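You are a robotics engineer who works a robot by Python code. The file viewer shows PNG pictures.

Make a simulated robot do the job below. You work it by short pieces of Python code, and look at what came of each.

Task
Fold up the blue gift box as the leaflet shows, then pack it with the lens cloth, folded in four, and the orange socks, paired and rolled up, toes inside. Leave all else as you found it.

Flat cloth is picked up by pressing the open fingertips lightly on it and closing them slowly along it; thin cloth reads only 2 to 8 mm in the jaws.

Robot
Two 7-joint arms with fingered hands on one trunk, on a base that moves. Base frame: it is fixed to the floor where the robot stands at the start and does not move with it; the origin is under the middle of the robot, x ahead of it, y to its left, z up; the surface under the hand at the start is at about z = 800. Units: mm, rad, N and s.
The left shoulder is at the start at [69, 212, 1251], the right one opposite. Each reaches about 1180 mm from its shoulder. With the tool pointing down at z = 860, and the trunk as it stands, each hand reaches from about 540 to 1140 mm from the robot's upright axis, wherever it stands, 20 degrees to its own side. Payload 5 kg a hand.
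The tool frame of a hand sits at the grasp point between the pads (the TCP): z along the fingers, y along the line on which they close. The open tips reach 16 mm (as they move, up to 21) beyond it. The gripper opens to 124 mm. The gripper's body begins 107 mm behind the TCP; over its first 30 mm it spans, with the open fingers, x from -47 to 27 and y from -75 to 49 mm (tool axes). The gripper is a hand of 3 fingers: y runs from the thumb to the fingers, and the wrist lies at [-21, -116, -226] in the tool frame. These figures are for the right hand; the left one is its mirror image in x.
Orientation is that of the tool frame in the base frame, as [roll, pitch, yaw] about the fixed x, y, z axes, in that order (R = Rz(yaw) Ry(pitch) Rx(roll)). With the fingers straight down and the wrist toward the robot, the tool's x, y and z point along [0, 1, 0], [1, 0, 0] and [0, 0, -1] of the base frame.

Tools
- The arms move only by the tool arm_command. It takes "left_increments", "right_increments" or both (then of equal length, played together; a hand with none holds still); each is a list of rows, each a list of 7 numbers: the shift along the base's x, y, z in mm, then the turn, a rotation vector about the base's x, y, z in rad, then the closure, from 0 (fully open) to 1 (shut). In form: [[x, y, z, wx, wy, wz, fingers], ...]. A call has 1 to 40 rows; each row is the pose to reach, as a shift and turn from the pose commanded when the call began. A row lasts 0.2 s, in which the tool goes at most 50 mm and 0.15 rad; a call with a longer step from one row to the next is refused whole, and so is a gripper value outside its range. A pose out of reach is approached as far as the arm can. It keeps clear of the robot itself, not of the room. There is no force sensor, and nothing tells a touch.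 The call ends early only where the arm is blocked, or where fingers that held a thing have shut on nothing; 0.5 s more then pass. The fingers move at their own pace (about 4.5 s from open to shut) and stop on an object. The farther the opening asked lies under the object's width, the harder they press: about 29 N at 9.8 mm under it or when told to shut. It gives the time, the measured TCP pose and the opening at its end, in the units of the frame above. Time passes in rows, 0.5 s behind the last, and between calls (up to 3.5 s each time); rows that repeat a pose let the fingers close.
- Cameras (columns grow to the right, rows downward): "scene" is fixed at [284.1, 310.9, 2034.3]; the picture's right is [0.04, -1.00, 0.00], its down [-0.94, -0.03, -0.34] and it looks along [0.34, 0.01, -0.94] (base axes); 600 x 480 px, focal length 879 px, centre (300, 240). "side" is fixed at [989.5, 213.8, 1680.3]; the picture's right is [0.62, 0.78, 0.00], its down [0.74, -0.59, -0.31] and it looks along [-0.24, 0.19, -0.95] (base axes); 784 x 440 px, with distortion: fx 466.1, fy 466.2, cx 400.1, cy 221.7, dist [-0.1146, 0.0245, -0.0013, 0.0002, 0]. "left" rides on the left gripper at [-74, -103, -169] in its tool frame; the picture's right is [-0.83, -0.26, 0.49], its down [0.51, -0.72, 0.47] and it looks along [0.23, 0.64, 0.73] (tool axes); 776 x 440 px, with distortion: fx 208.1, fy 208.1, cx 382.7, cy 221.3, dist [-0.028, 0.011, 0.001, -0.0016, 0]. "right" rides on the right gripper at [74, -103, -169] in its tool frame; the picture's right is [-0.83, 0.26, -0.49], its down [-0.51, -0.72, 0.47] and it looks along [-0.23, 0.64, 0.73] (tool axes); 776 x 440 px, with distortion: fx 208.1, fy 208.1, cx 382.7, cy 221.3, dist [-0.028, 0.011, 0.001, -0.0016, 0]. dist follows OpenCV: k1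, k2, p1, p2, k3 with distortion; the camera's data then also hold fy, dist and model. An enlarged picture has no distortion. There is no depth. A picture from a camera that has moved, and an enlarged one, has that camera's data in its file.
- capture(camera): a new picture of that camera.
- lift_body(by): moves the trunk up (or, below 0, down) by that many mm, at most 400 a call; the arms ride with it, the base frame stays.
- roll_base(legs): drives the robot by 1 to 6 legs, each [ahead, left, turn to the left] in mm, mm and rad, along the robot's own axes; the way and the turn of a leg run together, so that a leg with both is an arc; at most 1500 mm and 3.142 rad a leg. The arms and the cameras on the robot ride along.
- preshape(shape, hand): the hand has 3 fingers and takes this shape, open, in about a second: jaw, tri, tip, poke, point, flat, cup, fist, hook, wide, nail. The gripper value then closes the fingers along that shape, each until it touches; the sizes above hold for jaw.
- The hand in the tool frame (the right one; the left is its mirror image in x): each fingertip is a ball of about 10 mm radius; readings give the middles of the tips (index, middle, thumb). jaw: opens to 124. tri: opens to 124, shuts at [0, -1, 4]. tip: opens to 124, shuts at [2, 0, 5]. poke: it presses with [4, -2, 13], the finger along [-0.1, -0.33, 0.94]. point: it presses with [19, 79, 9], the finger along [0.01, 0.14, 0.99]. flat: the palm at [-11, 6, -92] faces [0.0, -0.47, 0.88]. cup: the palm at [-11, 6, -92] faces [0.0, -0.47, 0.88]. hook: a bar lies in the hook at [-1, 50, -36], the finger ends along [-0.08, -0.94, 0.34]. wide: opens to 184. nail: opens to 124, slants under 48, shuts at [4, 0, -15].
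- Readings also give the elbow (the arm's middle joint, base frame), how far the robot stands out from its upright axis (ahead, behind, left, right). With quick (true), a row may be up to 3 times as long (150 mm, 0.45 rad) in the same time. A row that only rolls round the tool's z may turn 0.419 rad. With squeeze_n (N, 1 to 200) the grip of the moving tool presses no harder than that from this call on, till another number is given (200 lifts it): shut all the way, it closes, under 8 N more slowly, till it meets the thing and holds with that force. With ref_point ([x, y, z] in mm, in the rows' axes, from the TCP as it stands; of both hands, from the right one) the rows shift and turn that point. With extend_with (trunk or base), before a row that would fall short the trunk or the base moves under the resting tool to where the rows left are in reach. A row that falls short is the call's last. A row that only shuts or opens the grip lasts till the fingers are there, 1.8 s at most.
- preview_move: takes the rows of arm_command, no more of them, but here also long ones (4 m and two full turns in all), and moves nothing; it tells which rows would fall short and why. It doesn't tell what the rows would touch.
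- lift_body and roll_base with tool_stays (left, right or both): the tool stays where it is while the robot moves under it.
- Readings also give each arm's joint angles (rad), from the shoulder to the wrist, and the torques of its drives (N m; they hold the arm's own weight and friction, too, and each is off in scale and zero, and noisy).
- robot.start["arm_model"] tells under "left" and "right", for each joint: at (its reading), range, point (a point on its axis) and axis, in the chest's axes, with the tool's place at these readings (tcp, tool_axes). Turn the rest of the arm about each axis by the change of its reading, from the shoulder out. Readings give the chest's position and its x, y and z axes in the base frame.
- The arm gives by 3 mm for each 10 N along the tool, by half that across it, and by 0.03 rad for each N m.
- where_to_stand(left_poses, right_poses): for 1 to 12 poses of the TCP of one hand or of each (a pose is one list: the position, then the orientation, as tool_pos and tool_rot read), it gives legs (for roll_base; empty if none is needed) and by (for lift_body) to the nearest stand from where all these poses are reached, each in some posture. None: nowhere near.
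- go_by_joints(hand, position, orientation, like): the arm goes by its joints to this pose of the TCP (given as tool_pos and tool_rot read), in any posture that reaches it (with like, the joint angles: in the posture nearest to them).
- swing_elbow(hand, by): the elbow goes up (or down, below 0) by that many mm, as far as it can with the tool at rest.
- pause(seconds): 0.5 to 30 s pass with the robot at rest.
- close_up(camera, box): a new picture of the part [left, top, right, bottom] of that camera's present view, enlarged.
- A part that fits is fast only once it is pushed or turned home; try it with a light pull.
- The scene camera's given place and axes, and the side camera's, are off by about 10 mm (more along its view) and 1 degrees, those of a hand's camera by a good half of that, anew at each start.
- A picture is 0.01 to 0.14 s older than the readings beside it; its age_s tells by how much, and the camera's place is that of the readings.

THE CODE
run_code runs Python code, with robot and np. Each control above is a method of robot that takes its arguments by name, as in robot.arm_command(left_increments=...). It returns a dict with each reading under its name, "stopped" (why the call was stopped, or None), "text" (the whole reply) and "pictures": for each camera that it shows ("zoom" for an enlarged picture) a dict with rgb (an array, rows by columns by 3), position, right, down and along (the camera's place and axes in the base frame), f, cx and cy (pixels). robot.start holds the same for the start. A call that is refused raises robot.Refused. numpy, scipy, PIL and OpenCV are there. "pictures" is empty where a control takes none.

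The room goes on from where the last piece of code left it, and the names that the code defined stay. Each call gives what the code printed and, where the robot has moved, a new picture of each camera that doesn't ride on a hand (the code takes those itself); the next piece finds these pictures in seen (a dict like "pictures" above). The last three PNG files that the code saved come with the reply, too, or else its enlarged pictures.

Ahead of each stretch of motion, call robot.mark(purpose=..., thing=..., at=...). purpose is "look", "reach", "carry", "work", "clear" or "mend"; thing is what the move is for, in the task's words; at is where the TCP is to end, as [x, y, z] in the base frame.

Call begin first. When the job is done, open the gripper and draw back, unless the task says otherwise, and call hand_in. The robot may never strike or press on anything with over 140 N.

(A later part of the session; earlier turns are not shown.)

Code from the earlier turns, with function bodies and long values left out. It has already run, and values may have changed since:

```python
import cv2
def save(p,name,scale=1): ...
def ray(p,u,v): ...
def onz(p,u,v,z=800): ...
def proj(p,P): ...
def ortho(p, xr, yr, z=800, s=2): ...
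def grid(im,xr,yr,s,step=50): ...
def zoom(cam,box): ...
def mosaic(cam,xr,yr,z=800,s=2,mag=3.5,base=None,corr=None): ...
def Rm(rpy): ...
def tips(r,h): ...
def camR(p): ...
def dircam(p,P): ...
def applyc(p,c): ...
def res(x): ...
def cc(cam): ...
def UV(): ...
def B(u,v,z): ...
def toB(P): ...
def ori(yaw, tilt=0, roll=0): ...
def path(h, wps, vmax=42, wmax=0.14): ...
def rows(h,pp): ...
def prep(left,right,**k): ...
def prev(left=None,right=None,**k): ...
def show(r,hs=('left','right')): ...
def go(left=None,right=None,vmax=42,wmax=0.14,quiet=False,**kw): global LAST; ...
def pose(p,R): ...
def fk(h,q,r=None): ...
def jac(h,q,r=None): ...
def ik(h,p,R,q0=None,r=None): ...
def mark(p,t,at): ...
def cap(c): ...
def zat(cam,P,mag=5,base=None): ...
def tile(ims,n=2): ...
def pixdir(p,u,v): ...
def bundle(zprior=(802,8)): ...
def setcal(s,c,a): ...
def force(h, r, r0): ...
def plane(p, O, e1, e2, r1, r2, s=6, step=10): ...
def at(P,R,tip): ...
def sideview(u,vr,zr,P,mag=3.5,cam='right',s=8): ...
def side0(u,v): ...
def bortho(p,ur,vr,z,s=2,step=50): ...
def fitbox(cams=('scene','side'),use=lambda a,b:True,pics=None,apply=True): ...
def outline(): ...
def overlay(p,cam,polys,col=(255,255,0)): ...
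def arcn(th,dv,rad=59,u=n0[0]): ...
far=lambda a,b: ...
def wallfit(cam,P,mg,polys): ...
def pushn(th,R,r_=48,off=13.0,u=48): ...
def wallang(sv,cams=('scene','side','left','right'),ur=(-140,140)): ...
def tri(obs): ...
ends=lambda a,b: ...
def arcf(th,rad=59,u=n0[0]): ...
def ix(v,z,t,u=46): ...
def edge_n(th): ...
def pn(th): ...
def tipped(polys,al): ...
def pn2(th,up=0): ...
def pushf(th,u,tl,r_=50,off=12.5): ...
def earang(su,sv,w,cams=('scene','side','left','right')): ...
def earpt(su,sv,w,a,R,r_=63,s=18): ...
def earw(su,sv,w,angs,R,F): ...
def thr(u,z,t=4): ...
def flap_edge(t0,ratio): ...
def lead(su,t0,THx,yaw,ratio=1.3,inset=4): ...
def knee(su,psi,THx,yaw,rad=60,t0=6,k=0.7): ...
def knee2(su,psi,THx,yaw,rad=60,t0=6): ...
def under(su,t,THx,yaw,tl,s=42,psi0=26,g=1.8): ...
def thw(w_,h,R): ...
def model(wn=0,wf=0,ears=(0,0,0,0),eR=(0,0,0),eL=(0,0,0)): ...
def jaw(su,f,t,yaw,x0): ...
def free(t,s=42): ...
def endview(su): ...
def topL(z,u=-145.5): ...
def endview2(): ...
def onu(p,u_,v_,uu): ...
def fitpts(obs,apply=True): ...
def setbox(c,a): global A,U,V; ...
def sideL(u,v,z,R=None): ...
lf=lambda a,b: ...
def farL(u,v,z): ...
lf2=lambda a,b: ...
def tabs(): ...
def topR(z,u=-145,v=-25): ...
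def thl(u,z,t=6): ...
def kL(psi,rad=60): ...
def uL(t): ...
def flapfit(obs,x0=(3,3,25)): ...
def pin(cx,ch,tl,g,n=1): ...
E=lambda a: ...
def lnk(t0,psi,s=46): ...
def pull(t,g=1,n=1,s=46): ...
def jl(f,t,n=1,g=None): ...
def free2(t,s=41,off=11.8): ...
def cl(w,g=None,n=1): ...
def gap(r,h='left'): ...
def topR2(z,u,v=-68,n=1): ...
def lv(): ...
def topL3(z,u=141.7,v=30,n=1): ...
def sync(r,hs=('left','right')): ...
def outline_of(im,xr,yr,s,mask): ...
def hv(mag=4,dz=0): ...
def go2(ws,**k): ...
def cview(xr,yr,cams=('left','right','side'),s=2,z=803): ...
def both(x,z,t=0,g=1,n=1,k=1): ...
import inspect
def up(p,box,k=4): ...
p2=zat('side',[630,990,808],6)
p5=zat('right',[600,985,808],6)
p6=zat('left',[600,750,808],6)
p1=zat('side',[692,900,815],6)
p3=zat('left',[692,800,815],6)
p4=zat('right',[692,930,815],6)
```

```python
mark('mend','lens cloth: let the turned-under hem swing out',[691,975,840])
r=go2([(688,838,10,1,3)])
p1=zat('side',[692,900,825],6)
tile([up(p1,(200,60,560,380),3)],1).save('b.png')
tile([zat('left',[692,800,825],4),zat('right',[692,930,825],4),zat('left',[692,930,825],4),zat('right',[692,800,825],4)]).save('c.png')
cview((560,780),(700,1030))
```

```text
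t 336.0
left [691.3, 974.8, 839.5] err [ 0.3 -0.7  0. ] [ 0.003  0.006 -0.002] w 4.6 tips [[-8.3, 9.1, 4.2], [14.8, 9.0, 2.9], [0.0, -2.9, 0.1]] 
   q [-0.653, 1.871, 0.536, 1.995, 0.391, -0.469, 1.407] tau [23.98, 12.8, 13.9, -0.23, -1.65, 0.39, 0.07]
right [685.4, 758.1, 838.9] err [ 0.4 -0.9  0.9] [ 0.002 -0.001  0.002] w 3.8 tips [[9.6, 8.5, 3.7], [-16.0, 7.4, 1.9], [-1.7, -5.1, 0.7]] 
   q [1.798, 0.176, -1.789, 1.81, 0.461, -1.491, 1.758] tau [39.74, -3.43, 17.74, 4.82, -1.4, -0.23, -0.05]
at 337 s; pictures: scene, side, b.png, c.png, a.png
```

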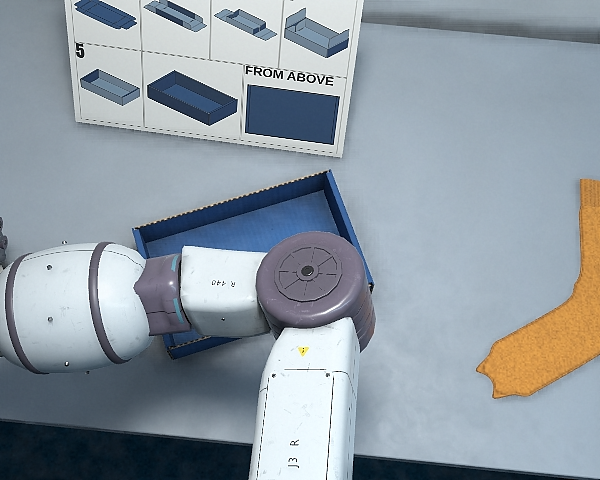

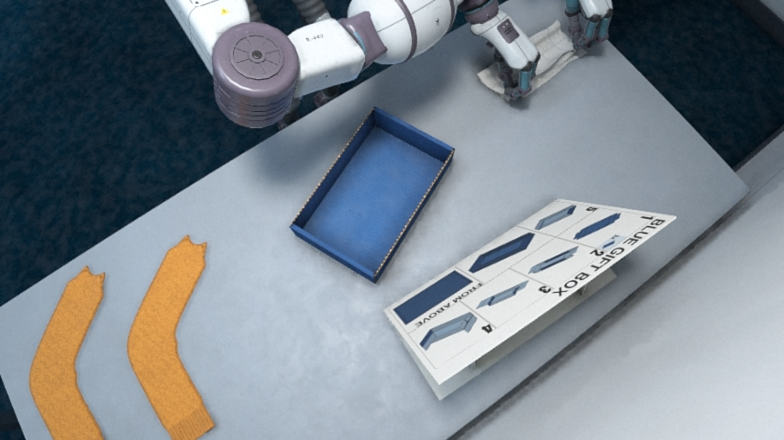

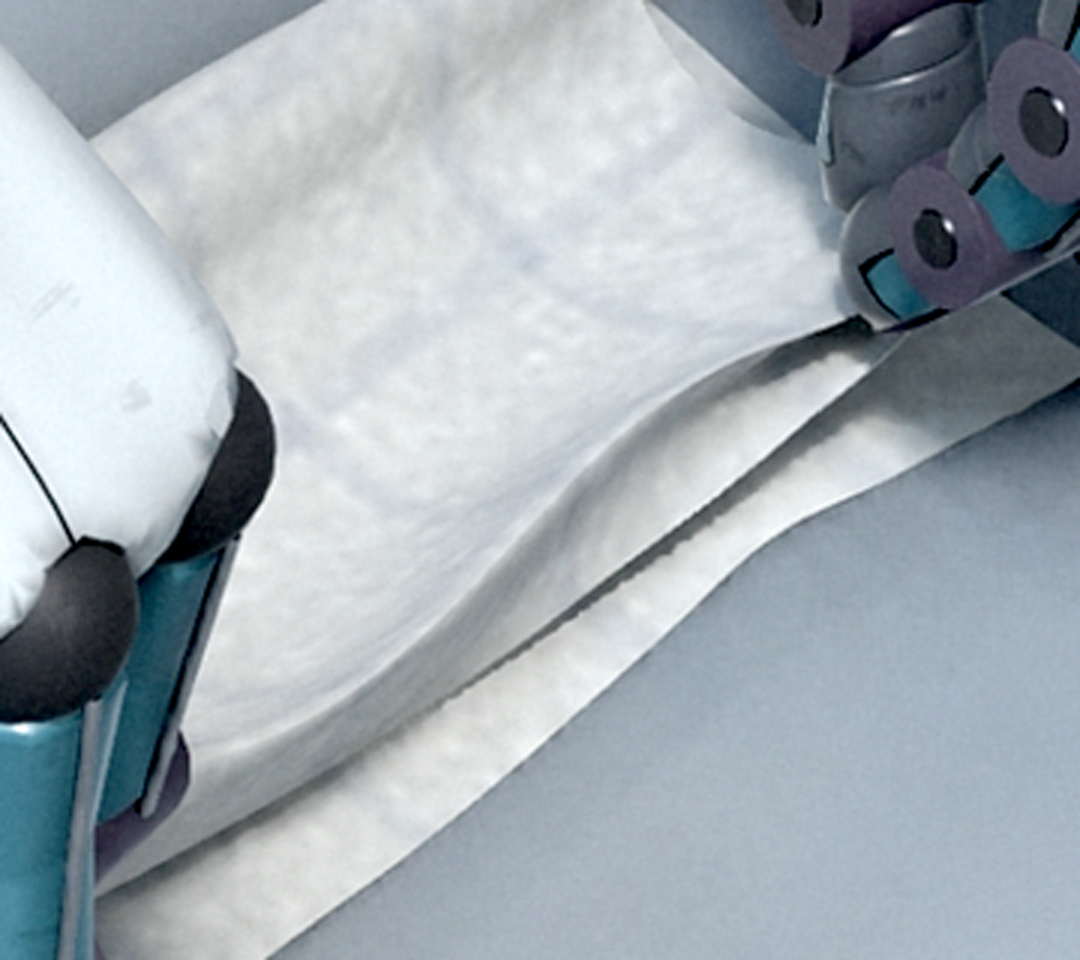

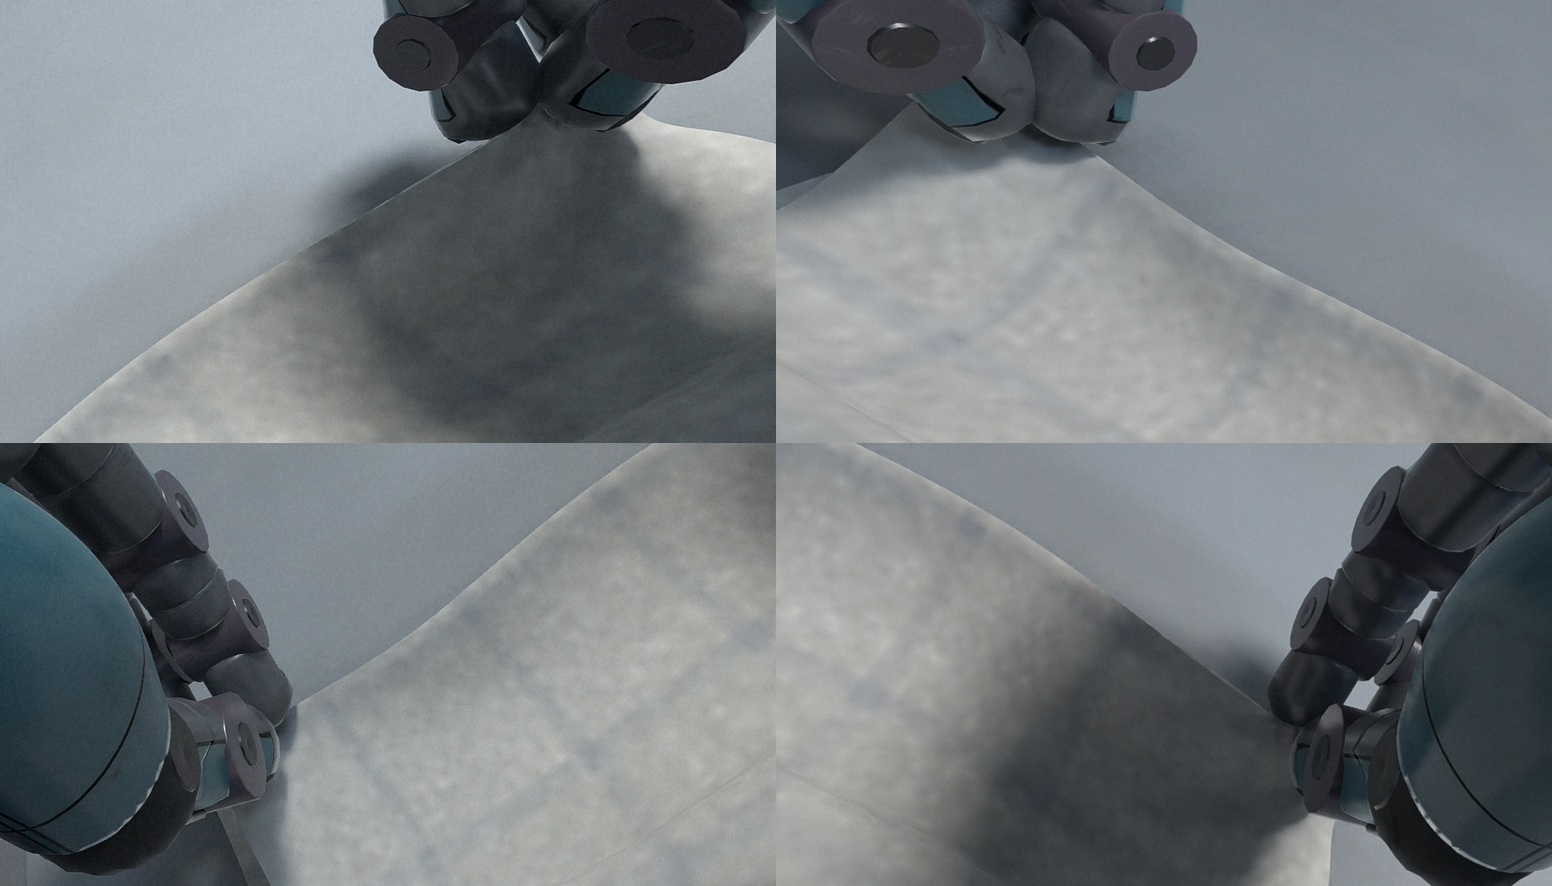

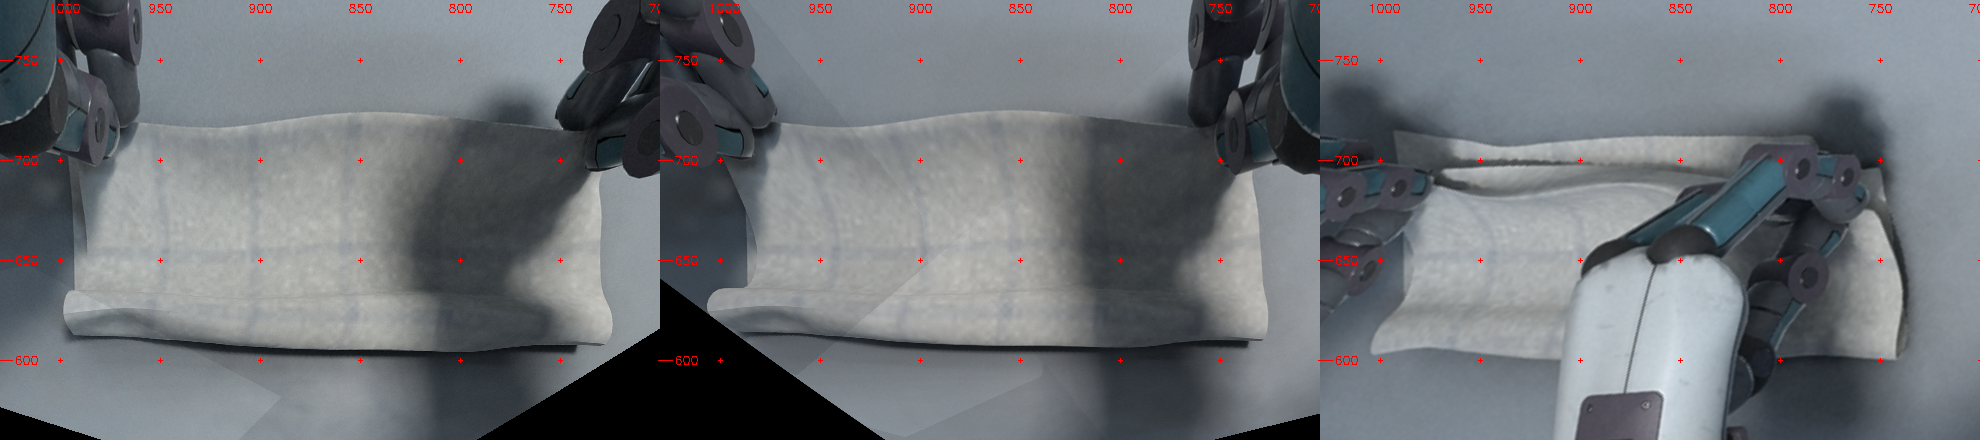

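```python
mark('work','lens cloth: lay the top edge on the lower edge',[697,975,826])
r=go2([(691,830,10,1,1),(693,824,10,1,1),(696,824,10,0.955,1),(699,824.5,10,0.91,1),(702,825,10,0.865,1),(705,825.5,10,0.82,1),(708,826,10,0.78,1)],quiet=True)
mark('clear','lens cloth',[712,975,870])
r=go2([(712,840,8,0.76,1),(712,868,4,0.76,1)])
cview((560,780),(700,1030))
p1=zat('side',[660,900,805],5); tile([up(p1,(0,0,784,440),2)],1).save('b.png')
```

```text
t 339.9
left [715.4, 974.5, 869.3] err [ 0.4 -1.  -0.2] [-0.002 -0.001 -0.002] w 29.6 tips [[-8.7, 24.3, 5.2], [14.6, 23.3, 5.5], [1.4, -26.5, 3.0]] 
   q [-0.485, 2.026, 0.379, 1.932, 0.714, -0.412, 1.269] tau [27.94, 16.62, 12.85, -2.58, -1.36, 0.68, 0.03]
right [709.9, 758.0, 868.5] err [ 0.9 -1.   0.5] [ 0.002 -0.002  0.002] w 29.0 tips [[8.7, 23.8, 4.2], [-16.4, 23.8, 4.8], [0.1, -24.8, 4.4]] 
   q [1.841, 0.182, -1.719, 1.745, 0.63, -1.445, 1.648] tau [41.59, -3.5, 17.63, 3.46, -1.28, -0.05, 0.08]
at 340 s; pictures: scene, side, a.png, b.png
```

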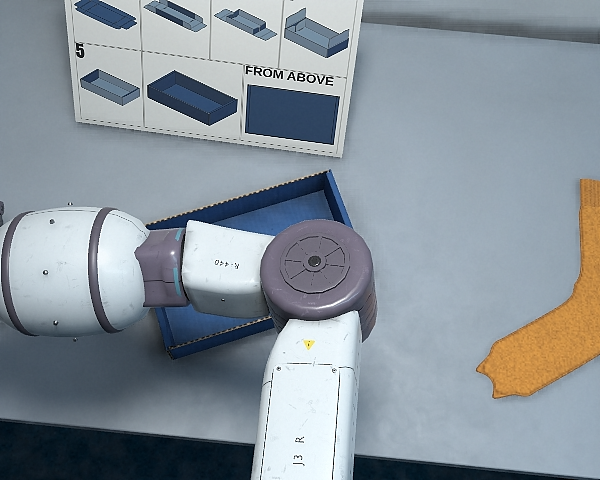

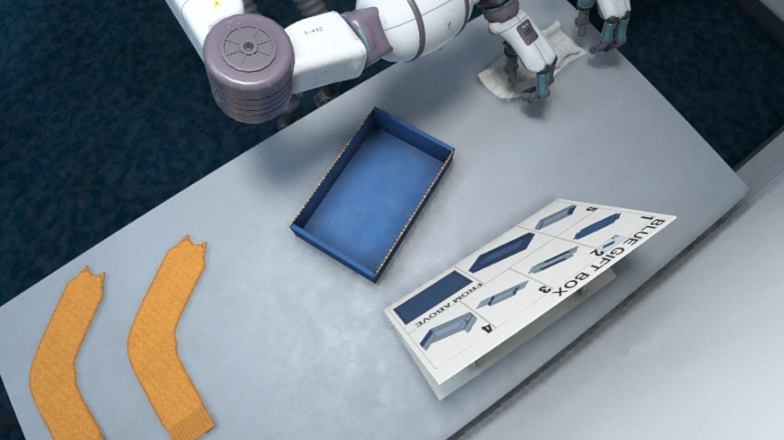

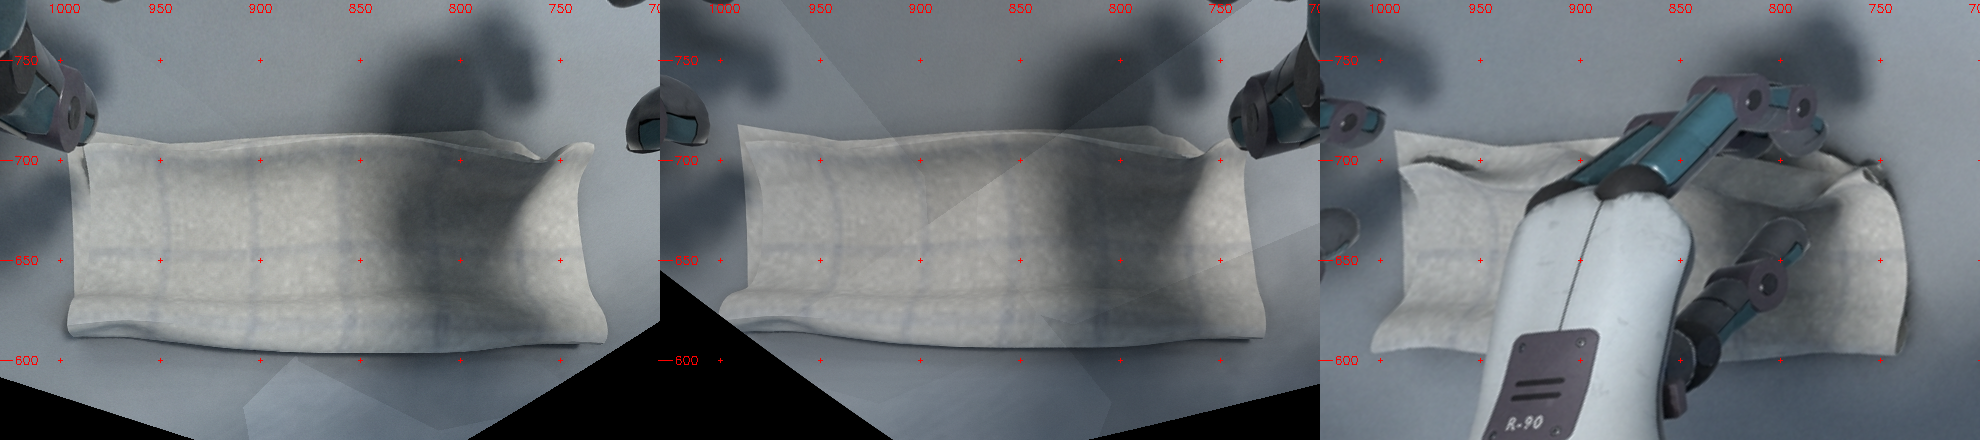

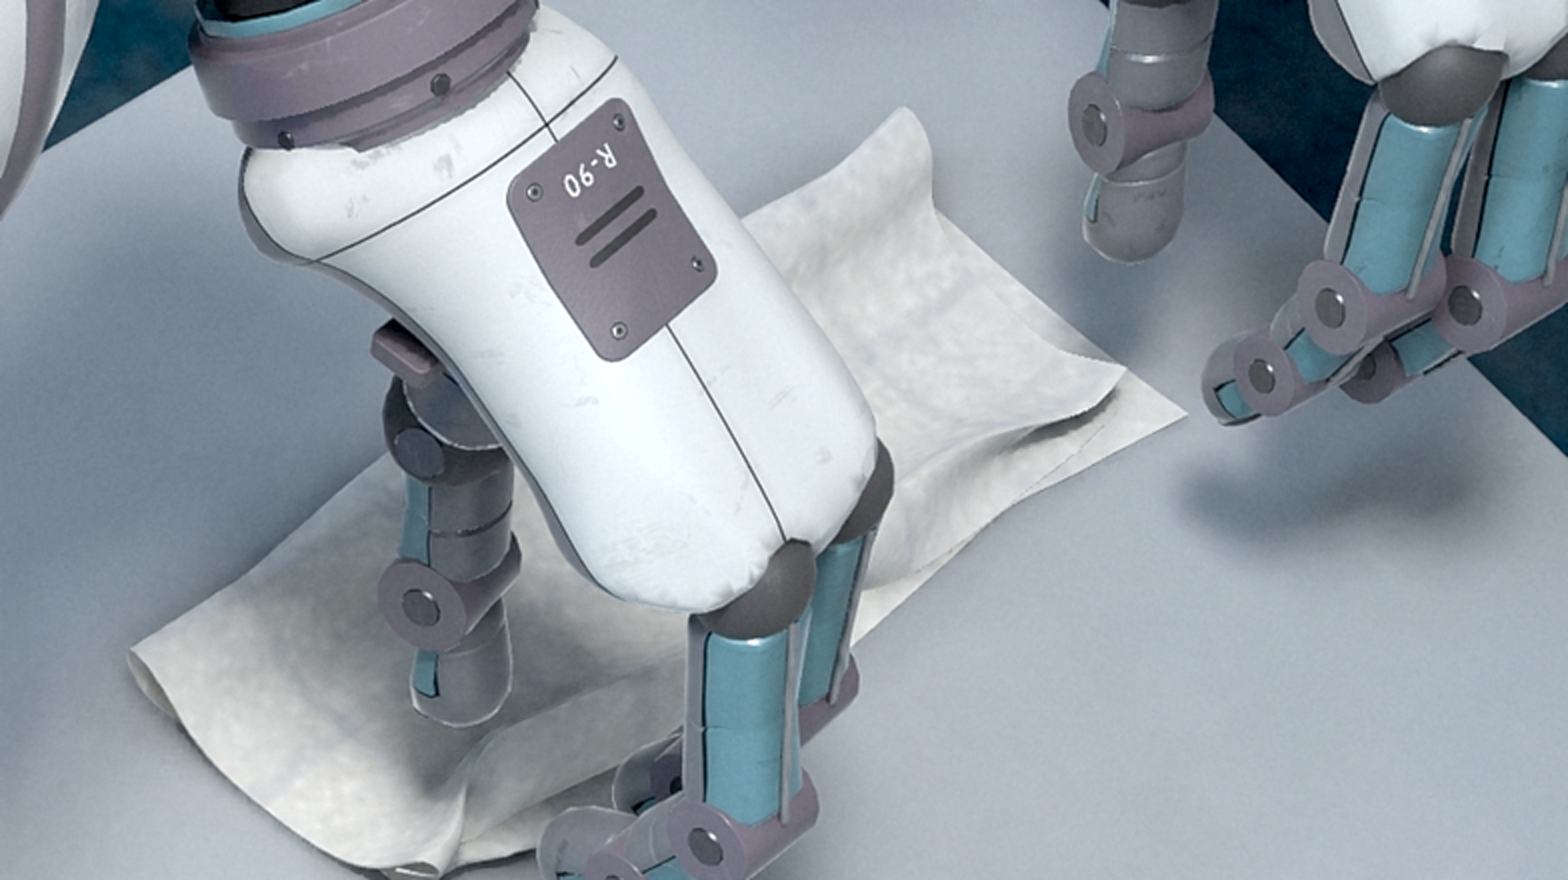

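```python
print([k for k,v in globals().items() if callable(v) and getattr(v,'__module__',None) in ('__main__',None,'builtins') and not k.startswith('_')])
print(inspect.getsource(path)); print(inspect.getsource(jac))
print(robot.start['arm_model']['left'])
Lw=[([690,945,875],ori(-35),0.79),([657,866,836],ori(-90),0.79)]
Rw=[([715,700,930],ori(15),0.76),([740,430,990],ori(70),0.7)]
prev(left=Lw,right=Rw)
```

```text
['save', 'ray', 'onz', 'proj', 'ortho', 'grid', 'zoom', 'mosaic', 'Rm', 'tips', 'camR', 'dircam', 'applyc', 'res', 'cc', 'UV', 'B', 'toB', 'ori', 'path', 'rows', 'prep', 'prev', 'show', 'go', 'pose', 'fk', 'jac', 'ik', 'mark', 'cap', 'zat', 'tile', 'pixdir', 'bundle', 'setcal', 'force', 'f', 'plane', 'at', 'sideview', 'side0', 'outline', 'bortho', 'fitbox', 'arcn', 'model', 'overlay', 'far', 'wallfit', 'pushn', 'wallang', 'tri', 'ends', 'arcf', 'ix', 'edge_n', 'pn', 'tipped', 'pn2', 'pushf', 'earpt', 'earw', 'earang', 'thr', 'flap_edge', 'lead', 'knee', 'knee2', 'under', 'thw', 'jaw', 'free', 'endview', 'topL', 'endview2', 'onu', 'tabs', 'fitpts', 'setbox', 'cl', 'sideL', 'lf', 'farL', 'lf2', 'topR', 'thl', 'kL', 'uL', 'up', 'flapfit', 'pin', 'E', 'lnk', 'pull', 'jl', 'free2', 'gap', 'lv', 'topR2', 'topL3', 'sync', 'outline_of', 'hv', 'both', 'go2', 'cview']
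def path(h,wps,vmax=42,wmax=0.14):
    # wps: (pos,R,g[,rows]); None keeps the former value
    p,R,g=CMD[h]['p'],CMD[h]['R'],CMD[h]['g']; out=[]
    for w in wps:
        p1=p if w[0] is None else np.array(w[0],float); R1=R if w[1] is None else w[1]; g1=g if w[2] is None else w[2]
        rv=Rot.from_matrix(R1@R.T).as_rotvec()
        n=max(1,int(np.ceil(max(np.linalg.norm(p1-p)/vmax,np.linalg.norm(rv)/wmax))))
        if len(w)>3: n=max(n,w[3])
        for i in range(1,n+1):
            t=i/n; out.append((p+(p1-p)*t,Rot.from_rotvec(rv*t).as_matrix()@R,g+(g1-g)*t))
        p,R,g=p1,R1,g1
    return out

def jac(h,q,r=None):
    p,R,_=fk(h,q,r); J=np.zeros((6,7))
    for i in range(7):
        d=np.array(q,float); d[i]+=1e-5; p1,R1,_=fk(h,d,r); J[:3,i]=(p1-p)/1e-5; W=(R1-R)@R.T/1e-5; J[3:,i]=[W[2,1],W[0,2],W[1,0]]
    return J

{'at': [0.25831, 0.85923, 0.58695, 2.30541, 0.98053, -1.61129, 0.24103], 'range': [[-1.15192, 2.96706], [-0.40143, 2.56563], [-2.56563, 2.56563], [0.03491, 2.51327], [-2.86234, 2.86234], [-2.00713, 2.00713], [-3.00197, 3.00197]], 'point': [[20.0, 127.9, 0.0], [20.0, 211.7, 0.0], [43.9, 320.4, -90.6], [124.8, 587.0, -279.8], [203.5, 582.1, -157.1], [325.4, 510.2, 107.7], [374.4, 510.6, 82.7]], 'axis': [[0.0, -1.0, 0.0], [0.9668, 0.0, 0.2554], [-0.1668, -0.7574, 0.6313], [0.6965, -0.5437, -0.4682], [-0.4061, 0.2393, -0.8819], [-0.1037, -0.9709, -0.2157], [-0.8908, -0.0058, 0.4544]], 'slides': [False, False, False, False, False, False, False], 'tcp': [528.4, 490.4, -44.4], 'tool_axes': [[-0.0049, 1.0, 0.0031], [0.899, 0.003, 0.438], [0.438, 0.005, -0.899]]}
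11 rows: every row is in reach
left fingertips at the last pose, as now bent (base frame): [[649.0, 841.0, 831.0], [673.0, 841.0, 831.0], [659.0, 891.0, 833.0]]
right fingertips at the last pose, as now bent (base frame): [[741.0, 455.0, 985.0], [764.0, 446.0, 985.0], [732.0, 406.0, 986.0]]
at 340 s; pictures: scene, side
```

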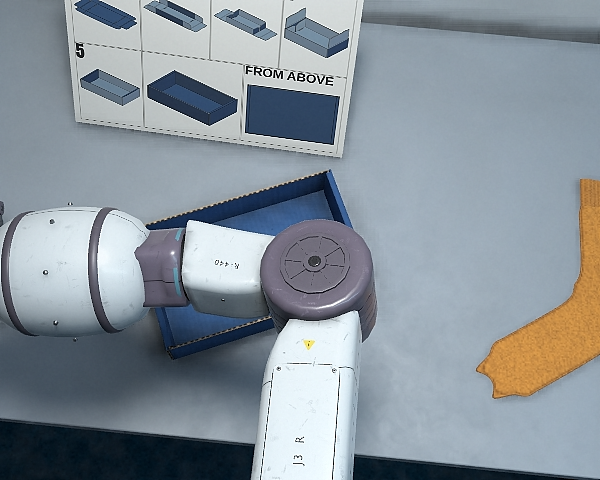

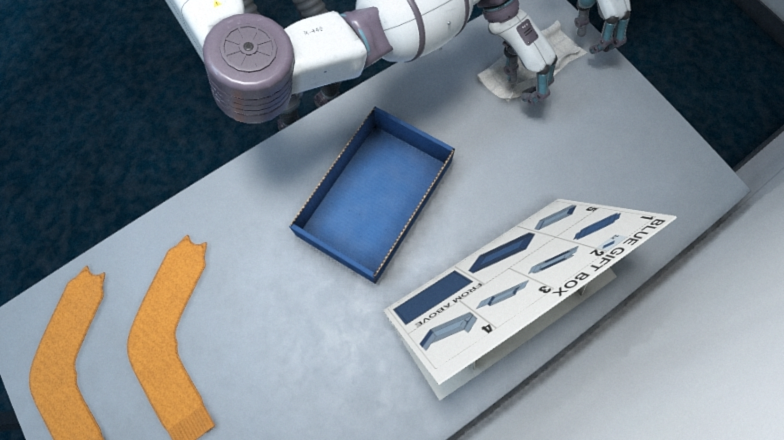

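```python
mark('reach','lens cloth: middle line for the second fold',[657,866,836])
Lw=[([700,960,875],ori(-25),0.79,3),([657,866,845],ori(-90),0.79,9)]
Rw=[([715,700,930],ori(15),0.76,3),([740,430,990],ori(70),0.7,9)]
r=go(left=Lw,right=Rw)
cview((560,780),(700,1030))
tile([zat('right',[657,866,810],6),zat('side',[657,866,810],5)]).save('b.png')
```

```text
t 343.5
left [657.4, 865.6, 844.9] err [ 0.4 -0.4 -0.1] [-0.002 -0.    -0.   ] w 27.3 tips [[-8.5, 22.9, 5.4], [16.0, 23.8, 4.7], [-0.3, -24.2, 2.4]] 
   q [-0.559, 2.433, 0.222, 1.717, 0.049, 0.649, 1.089] tau [35.26, 9.43, 8.35, -5.72, -0.2, 0.76, 0.12]
right [741.4, 428.7, 989.8] err [ 1.4 -1.3 -0.2] [ 0.003  0.004 -0.002] w 36.5 tips [[9.5, 28.1, 5.4], [-15.8, 27.1, 4.6], [0.0, -29.1, 2.8]] 
   q [1.998, 0.897, -1.607, 1.78, 1.796, -0.913, -0.422] tau [37.74, 0.3, 19.15, 0.78, 0.68, 1.05, 0.03]
at 344 s; pictures: scene, side, a.png, b.png
```

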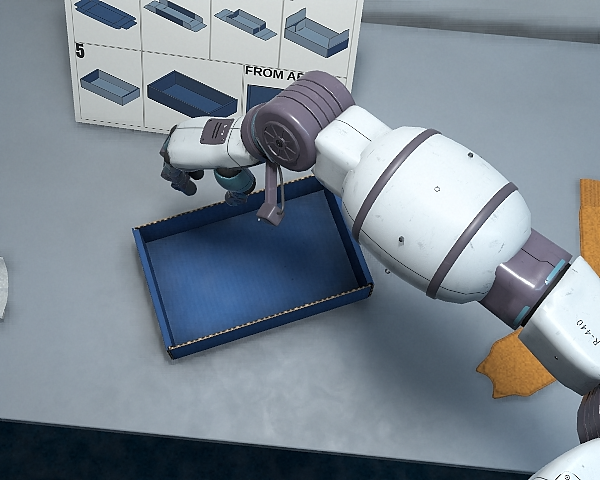

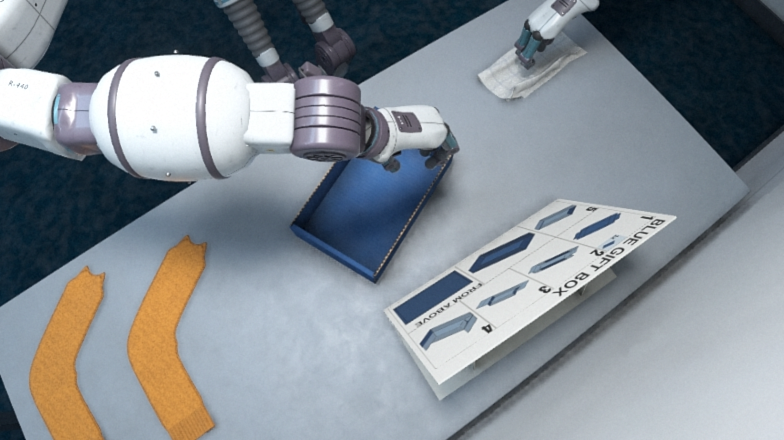

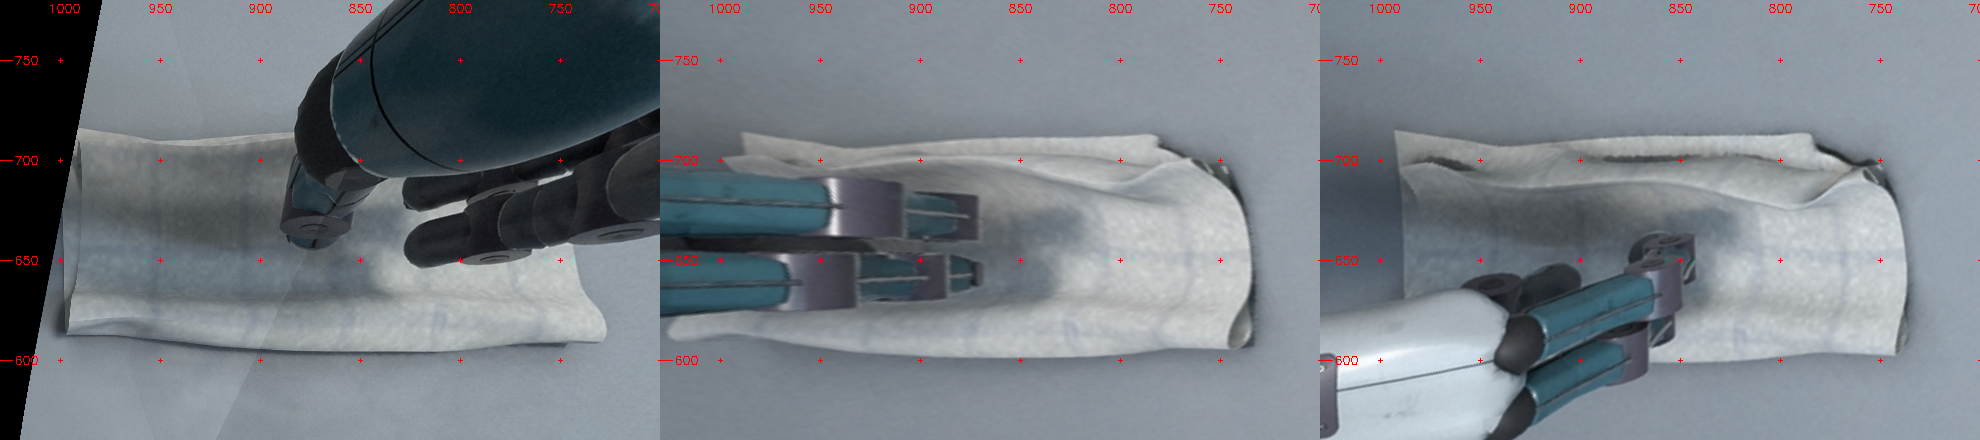

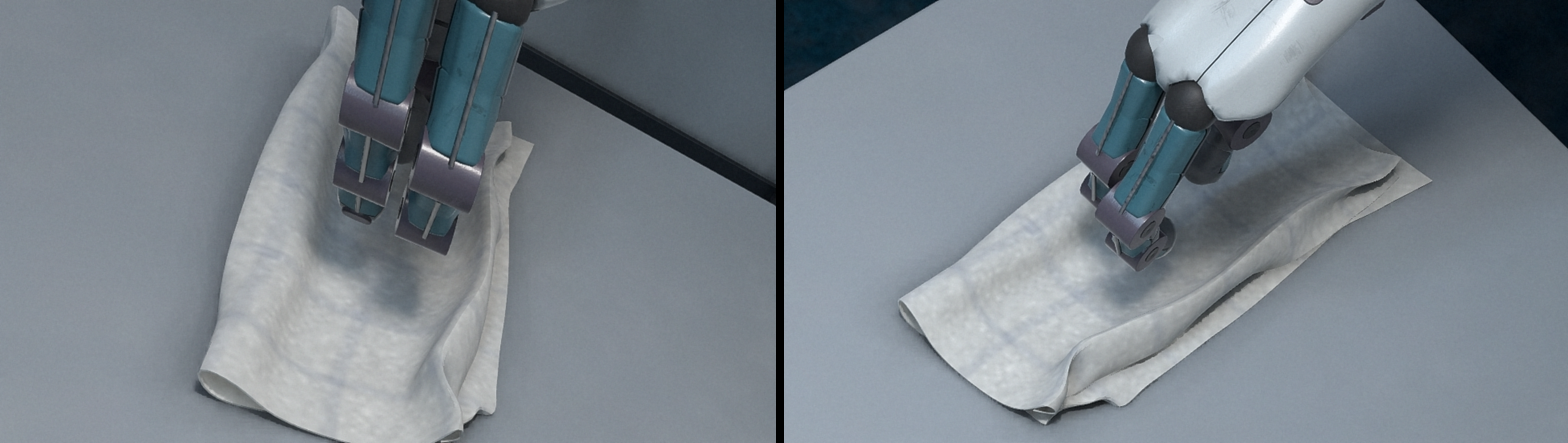

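```python
R2=ori(-90,2)
mark('reach','lens cloth: pinch the middle line',[655,866,813])
r=go(left=[([655,866,824],R2,0.79,1),([655,866,813.5],R2,0.79,2)])
r=go(left=[([655,866,813.5],R2,1.0,10),(None,None,1.0,2)],squeeze_n=20)
tile([zat('right',[657,866,810],6),zat('side',[657,866,810],5),zat('left',[657,866,810],3),cap('left')]).save('b.png')
```

```text
t 344.6
left [655.7, 864.8, 818.9] err [ 0.7 -1.2  5.4] [ 0.01  -0.002  0.002] w 27.5 tips [[-8.5, 22.9, 5.4], [16.0, 23.8, 4.7], [0.1, -25.2, 3.3]] 
   q [-0.637, 2.386, 0.29, 1.688, -0.007, 0.644, 1.101] tau [28.42, 9.35, 6.16, -3.63, -0.73, -0.17, -0.06]
t 348.0
left [655.9, 863.9, 816.2] err [ 0.9 -2.1  2.7] [ 0.  0. -0.] w 3.2 tips [[-9.8, 9.3, 4.4], [14.7, 5.5, 1.5], [1.5, -4.9, 0.8]] 
   q [-0.646, 2.379, 0.298, 1.684, -0.003, 0.649, 1.094] tau [32.18, 7.43, 6.74, -5.12, -0.76, 0.21, 0.01]
at 348 s; pictures: scene, side, b.png
```

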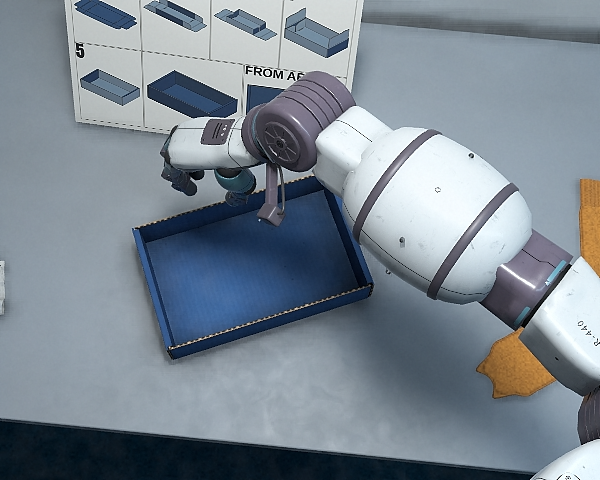

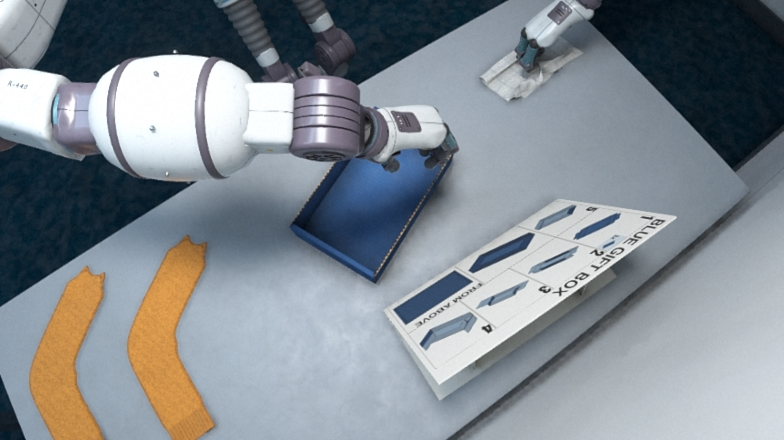

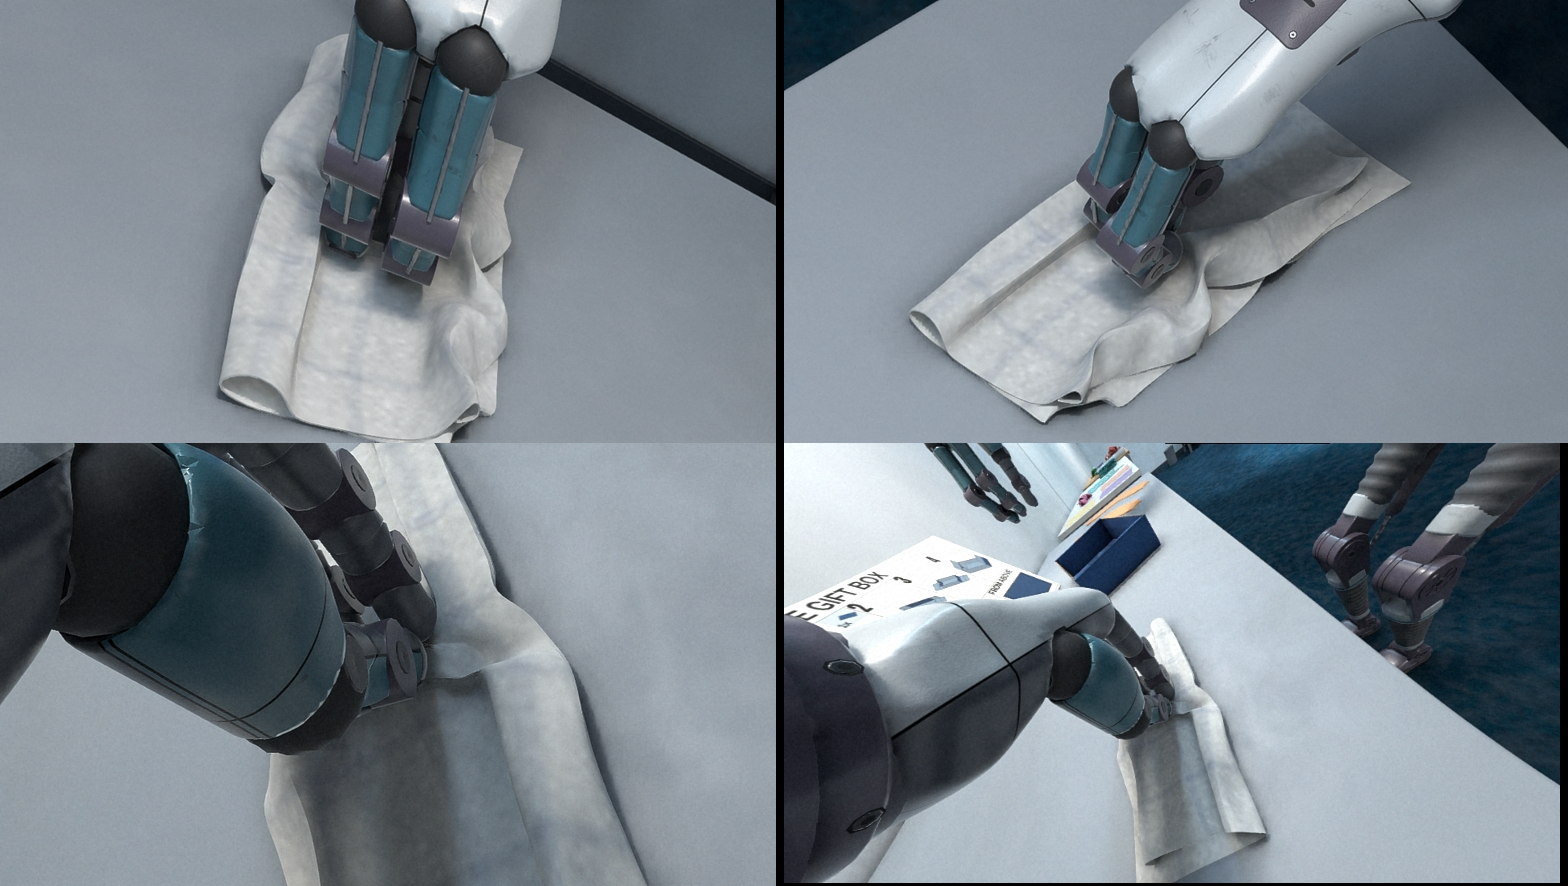

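```python
mark('carry','lens cloth: lift by its middle line (second fold)',[655,866,850])
r=go(left=[([655,865,822],R2,1,1),([655,865,850],R2,1,3)])
tile([zat('right',[657,866,820],6),zat('side',[657,866,820],5),zat('left',[657,866,820],3),zat('scene',[657,760,810],4)]).save('b.png')
```

```text
t 349.3
left [655.1, 863.8, 850.6] err [ 0.1 -1.2  0.6] [ 0.003 -0.001  0.   ] w 2.3 tips [[-8.5, 8.1, 4.2], [15.5, 3.7, 2.4], [1.5, -4.9, 0.8]] 
   q [-0.564, 2.382, 0.264, 1.719, -0.007, 0.667, 1.126] tau [34.26, 9.86, 9.07, -5.43, -0.19, 0.85, 0.04]
at 349 s; pictures: scene, side, b.png
```

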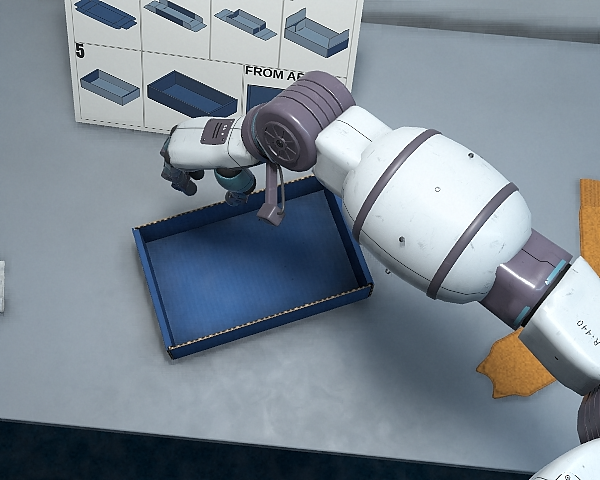

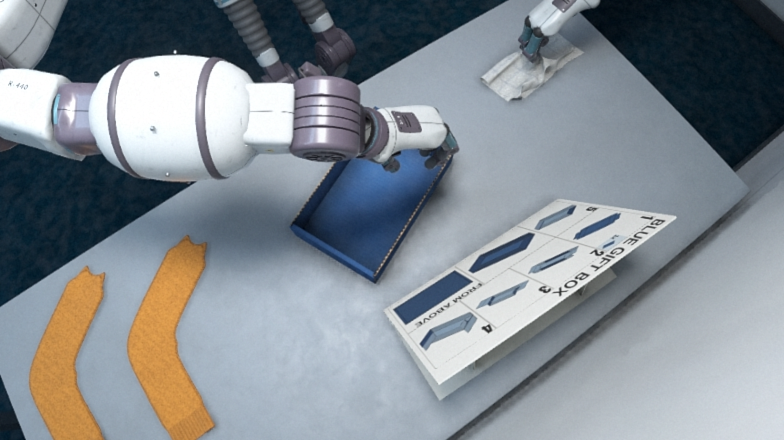

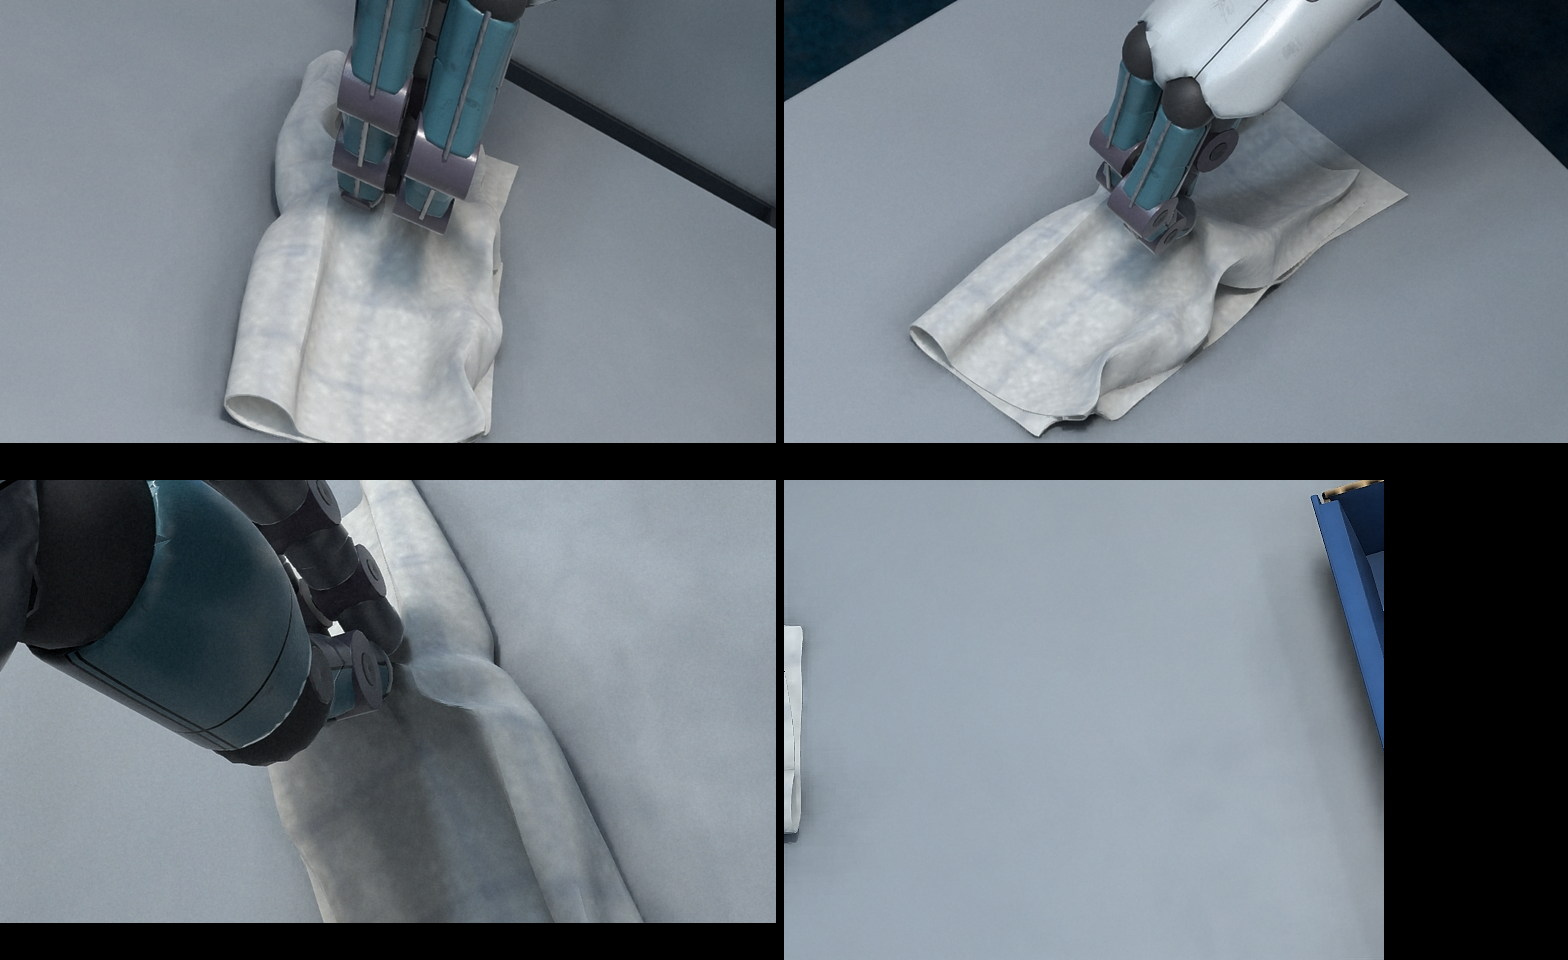

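```python
cview((560,780),(700,1030))
tile([up(zat('side',[690,866,815],6),(200,60,600,380),3)],1).save('b.png')
```

```text
at 349 s; pictures: a.png, b.png
```

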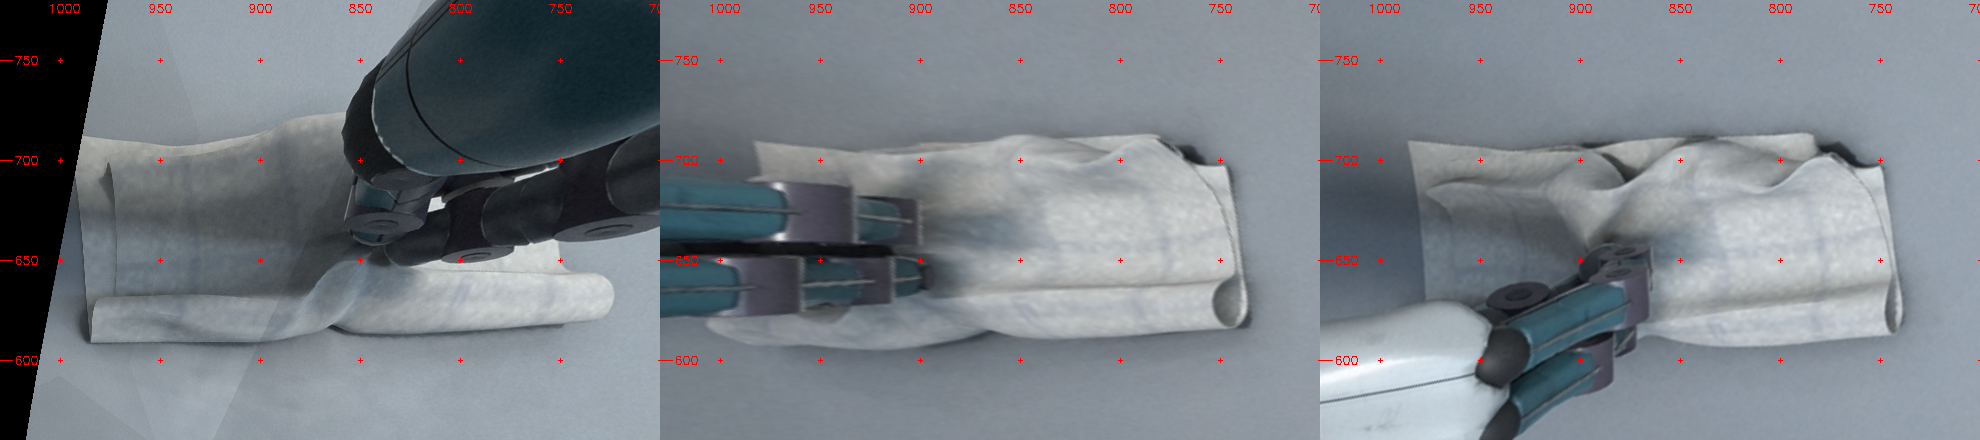

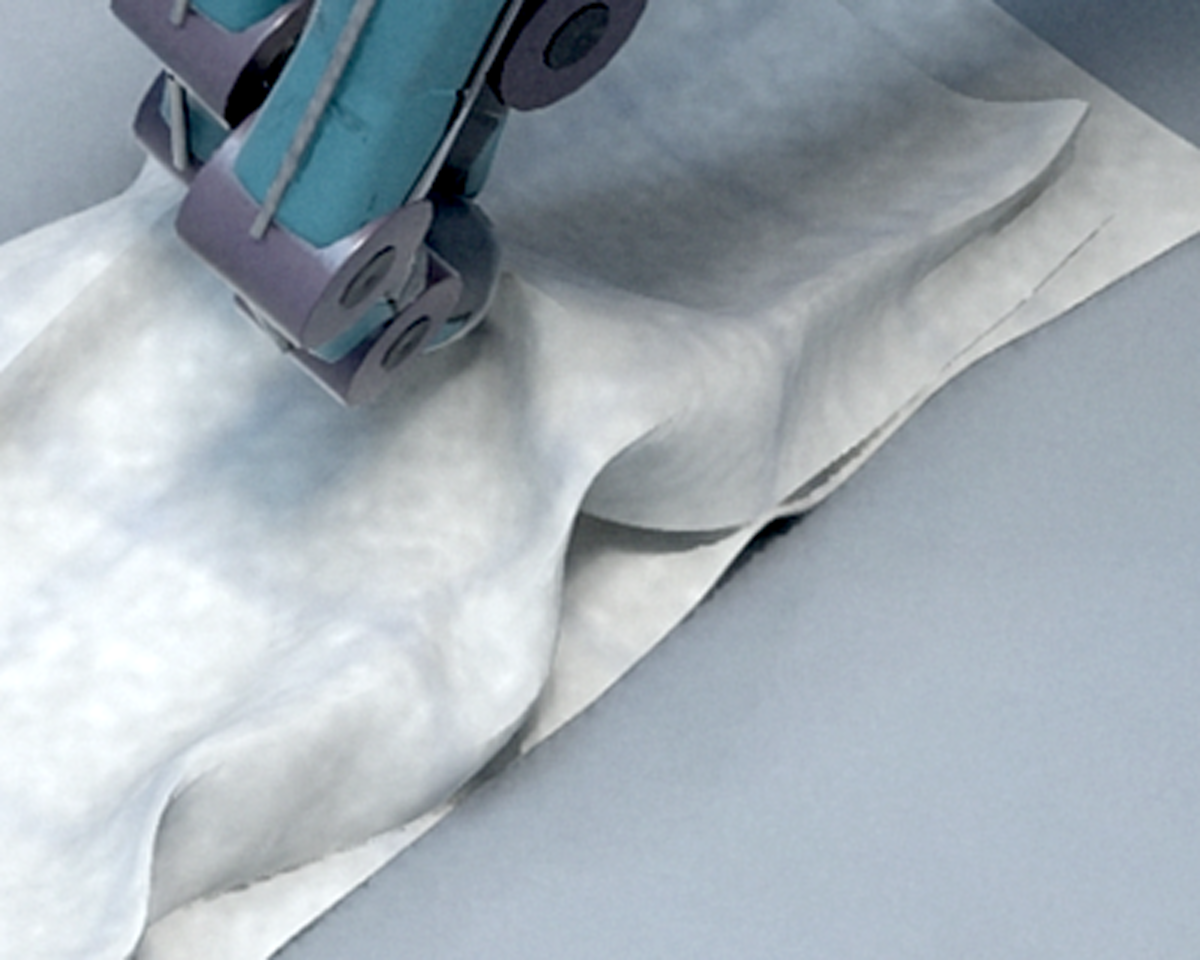

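```python
mark('mend','lens cloth: pinch deeper so that both layers are held',[658,865,814])
r=go(left=[([656,865,834],R2,1,1),([658,865,832],R2,0.48,11)],quiet=True)
r=go(left=[([658,865,822],R2,0.48,1),([658,865,815],R2,0.48,1)])
tile([zat('right',[657,866,810],6),zat('side',[657,866,810],5),zat('left',[657,866,810],3)]).save('b.png')
cview((560,780),(700,1030))
```

```text
t 355.2
left [658.4, 863.5, 818.9] err [ 0.4 -1.5  3.9] [ 0.01  -0.002  0.   ] w 63.2 tips [[-8.5, 41.3, 5.0], [15.9, 42.3, 5.2], [0.1, -42.8, 2.7]] 
   q [-0.641, 2.391, 0.291, 1.682, 0.0, 0.646, 1.1] tau [31.55, 8.9, 6.01, -4.63, -0.59, 0.37, 0.03]
at 355 s; pictures: scene, side, b.png, a.png
```

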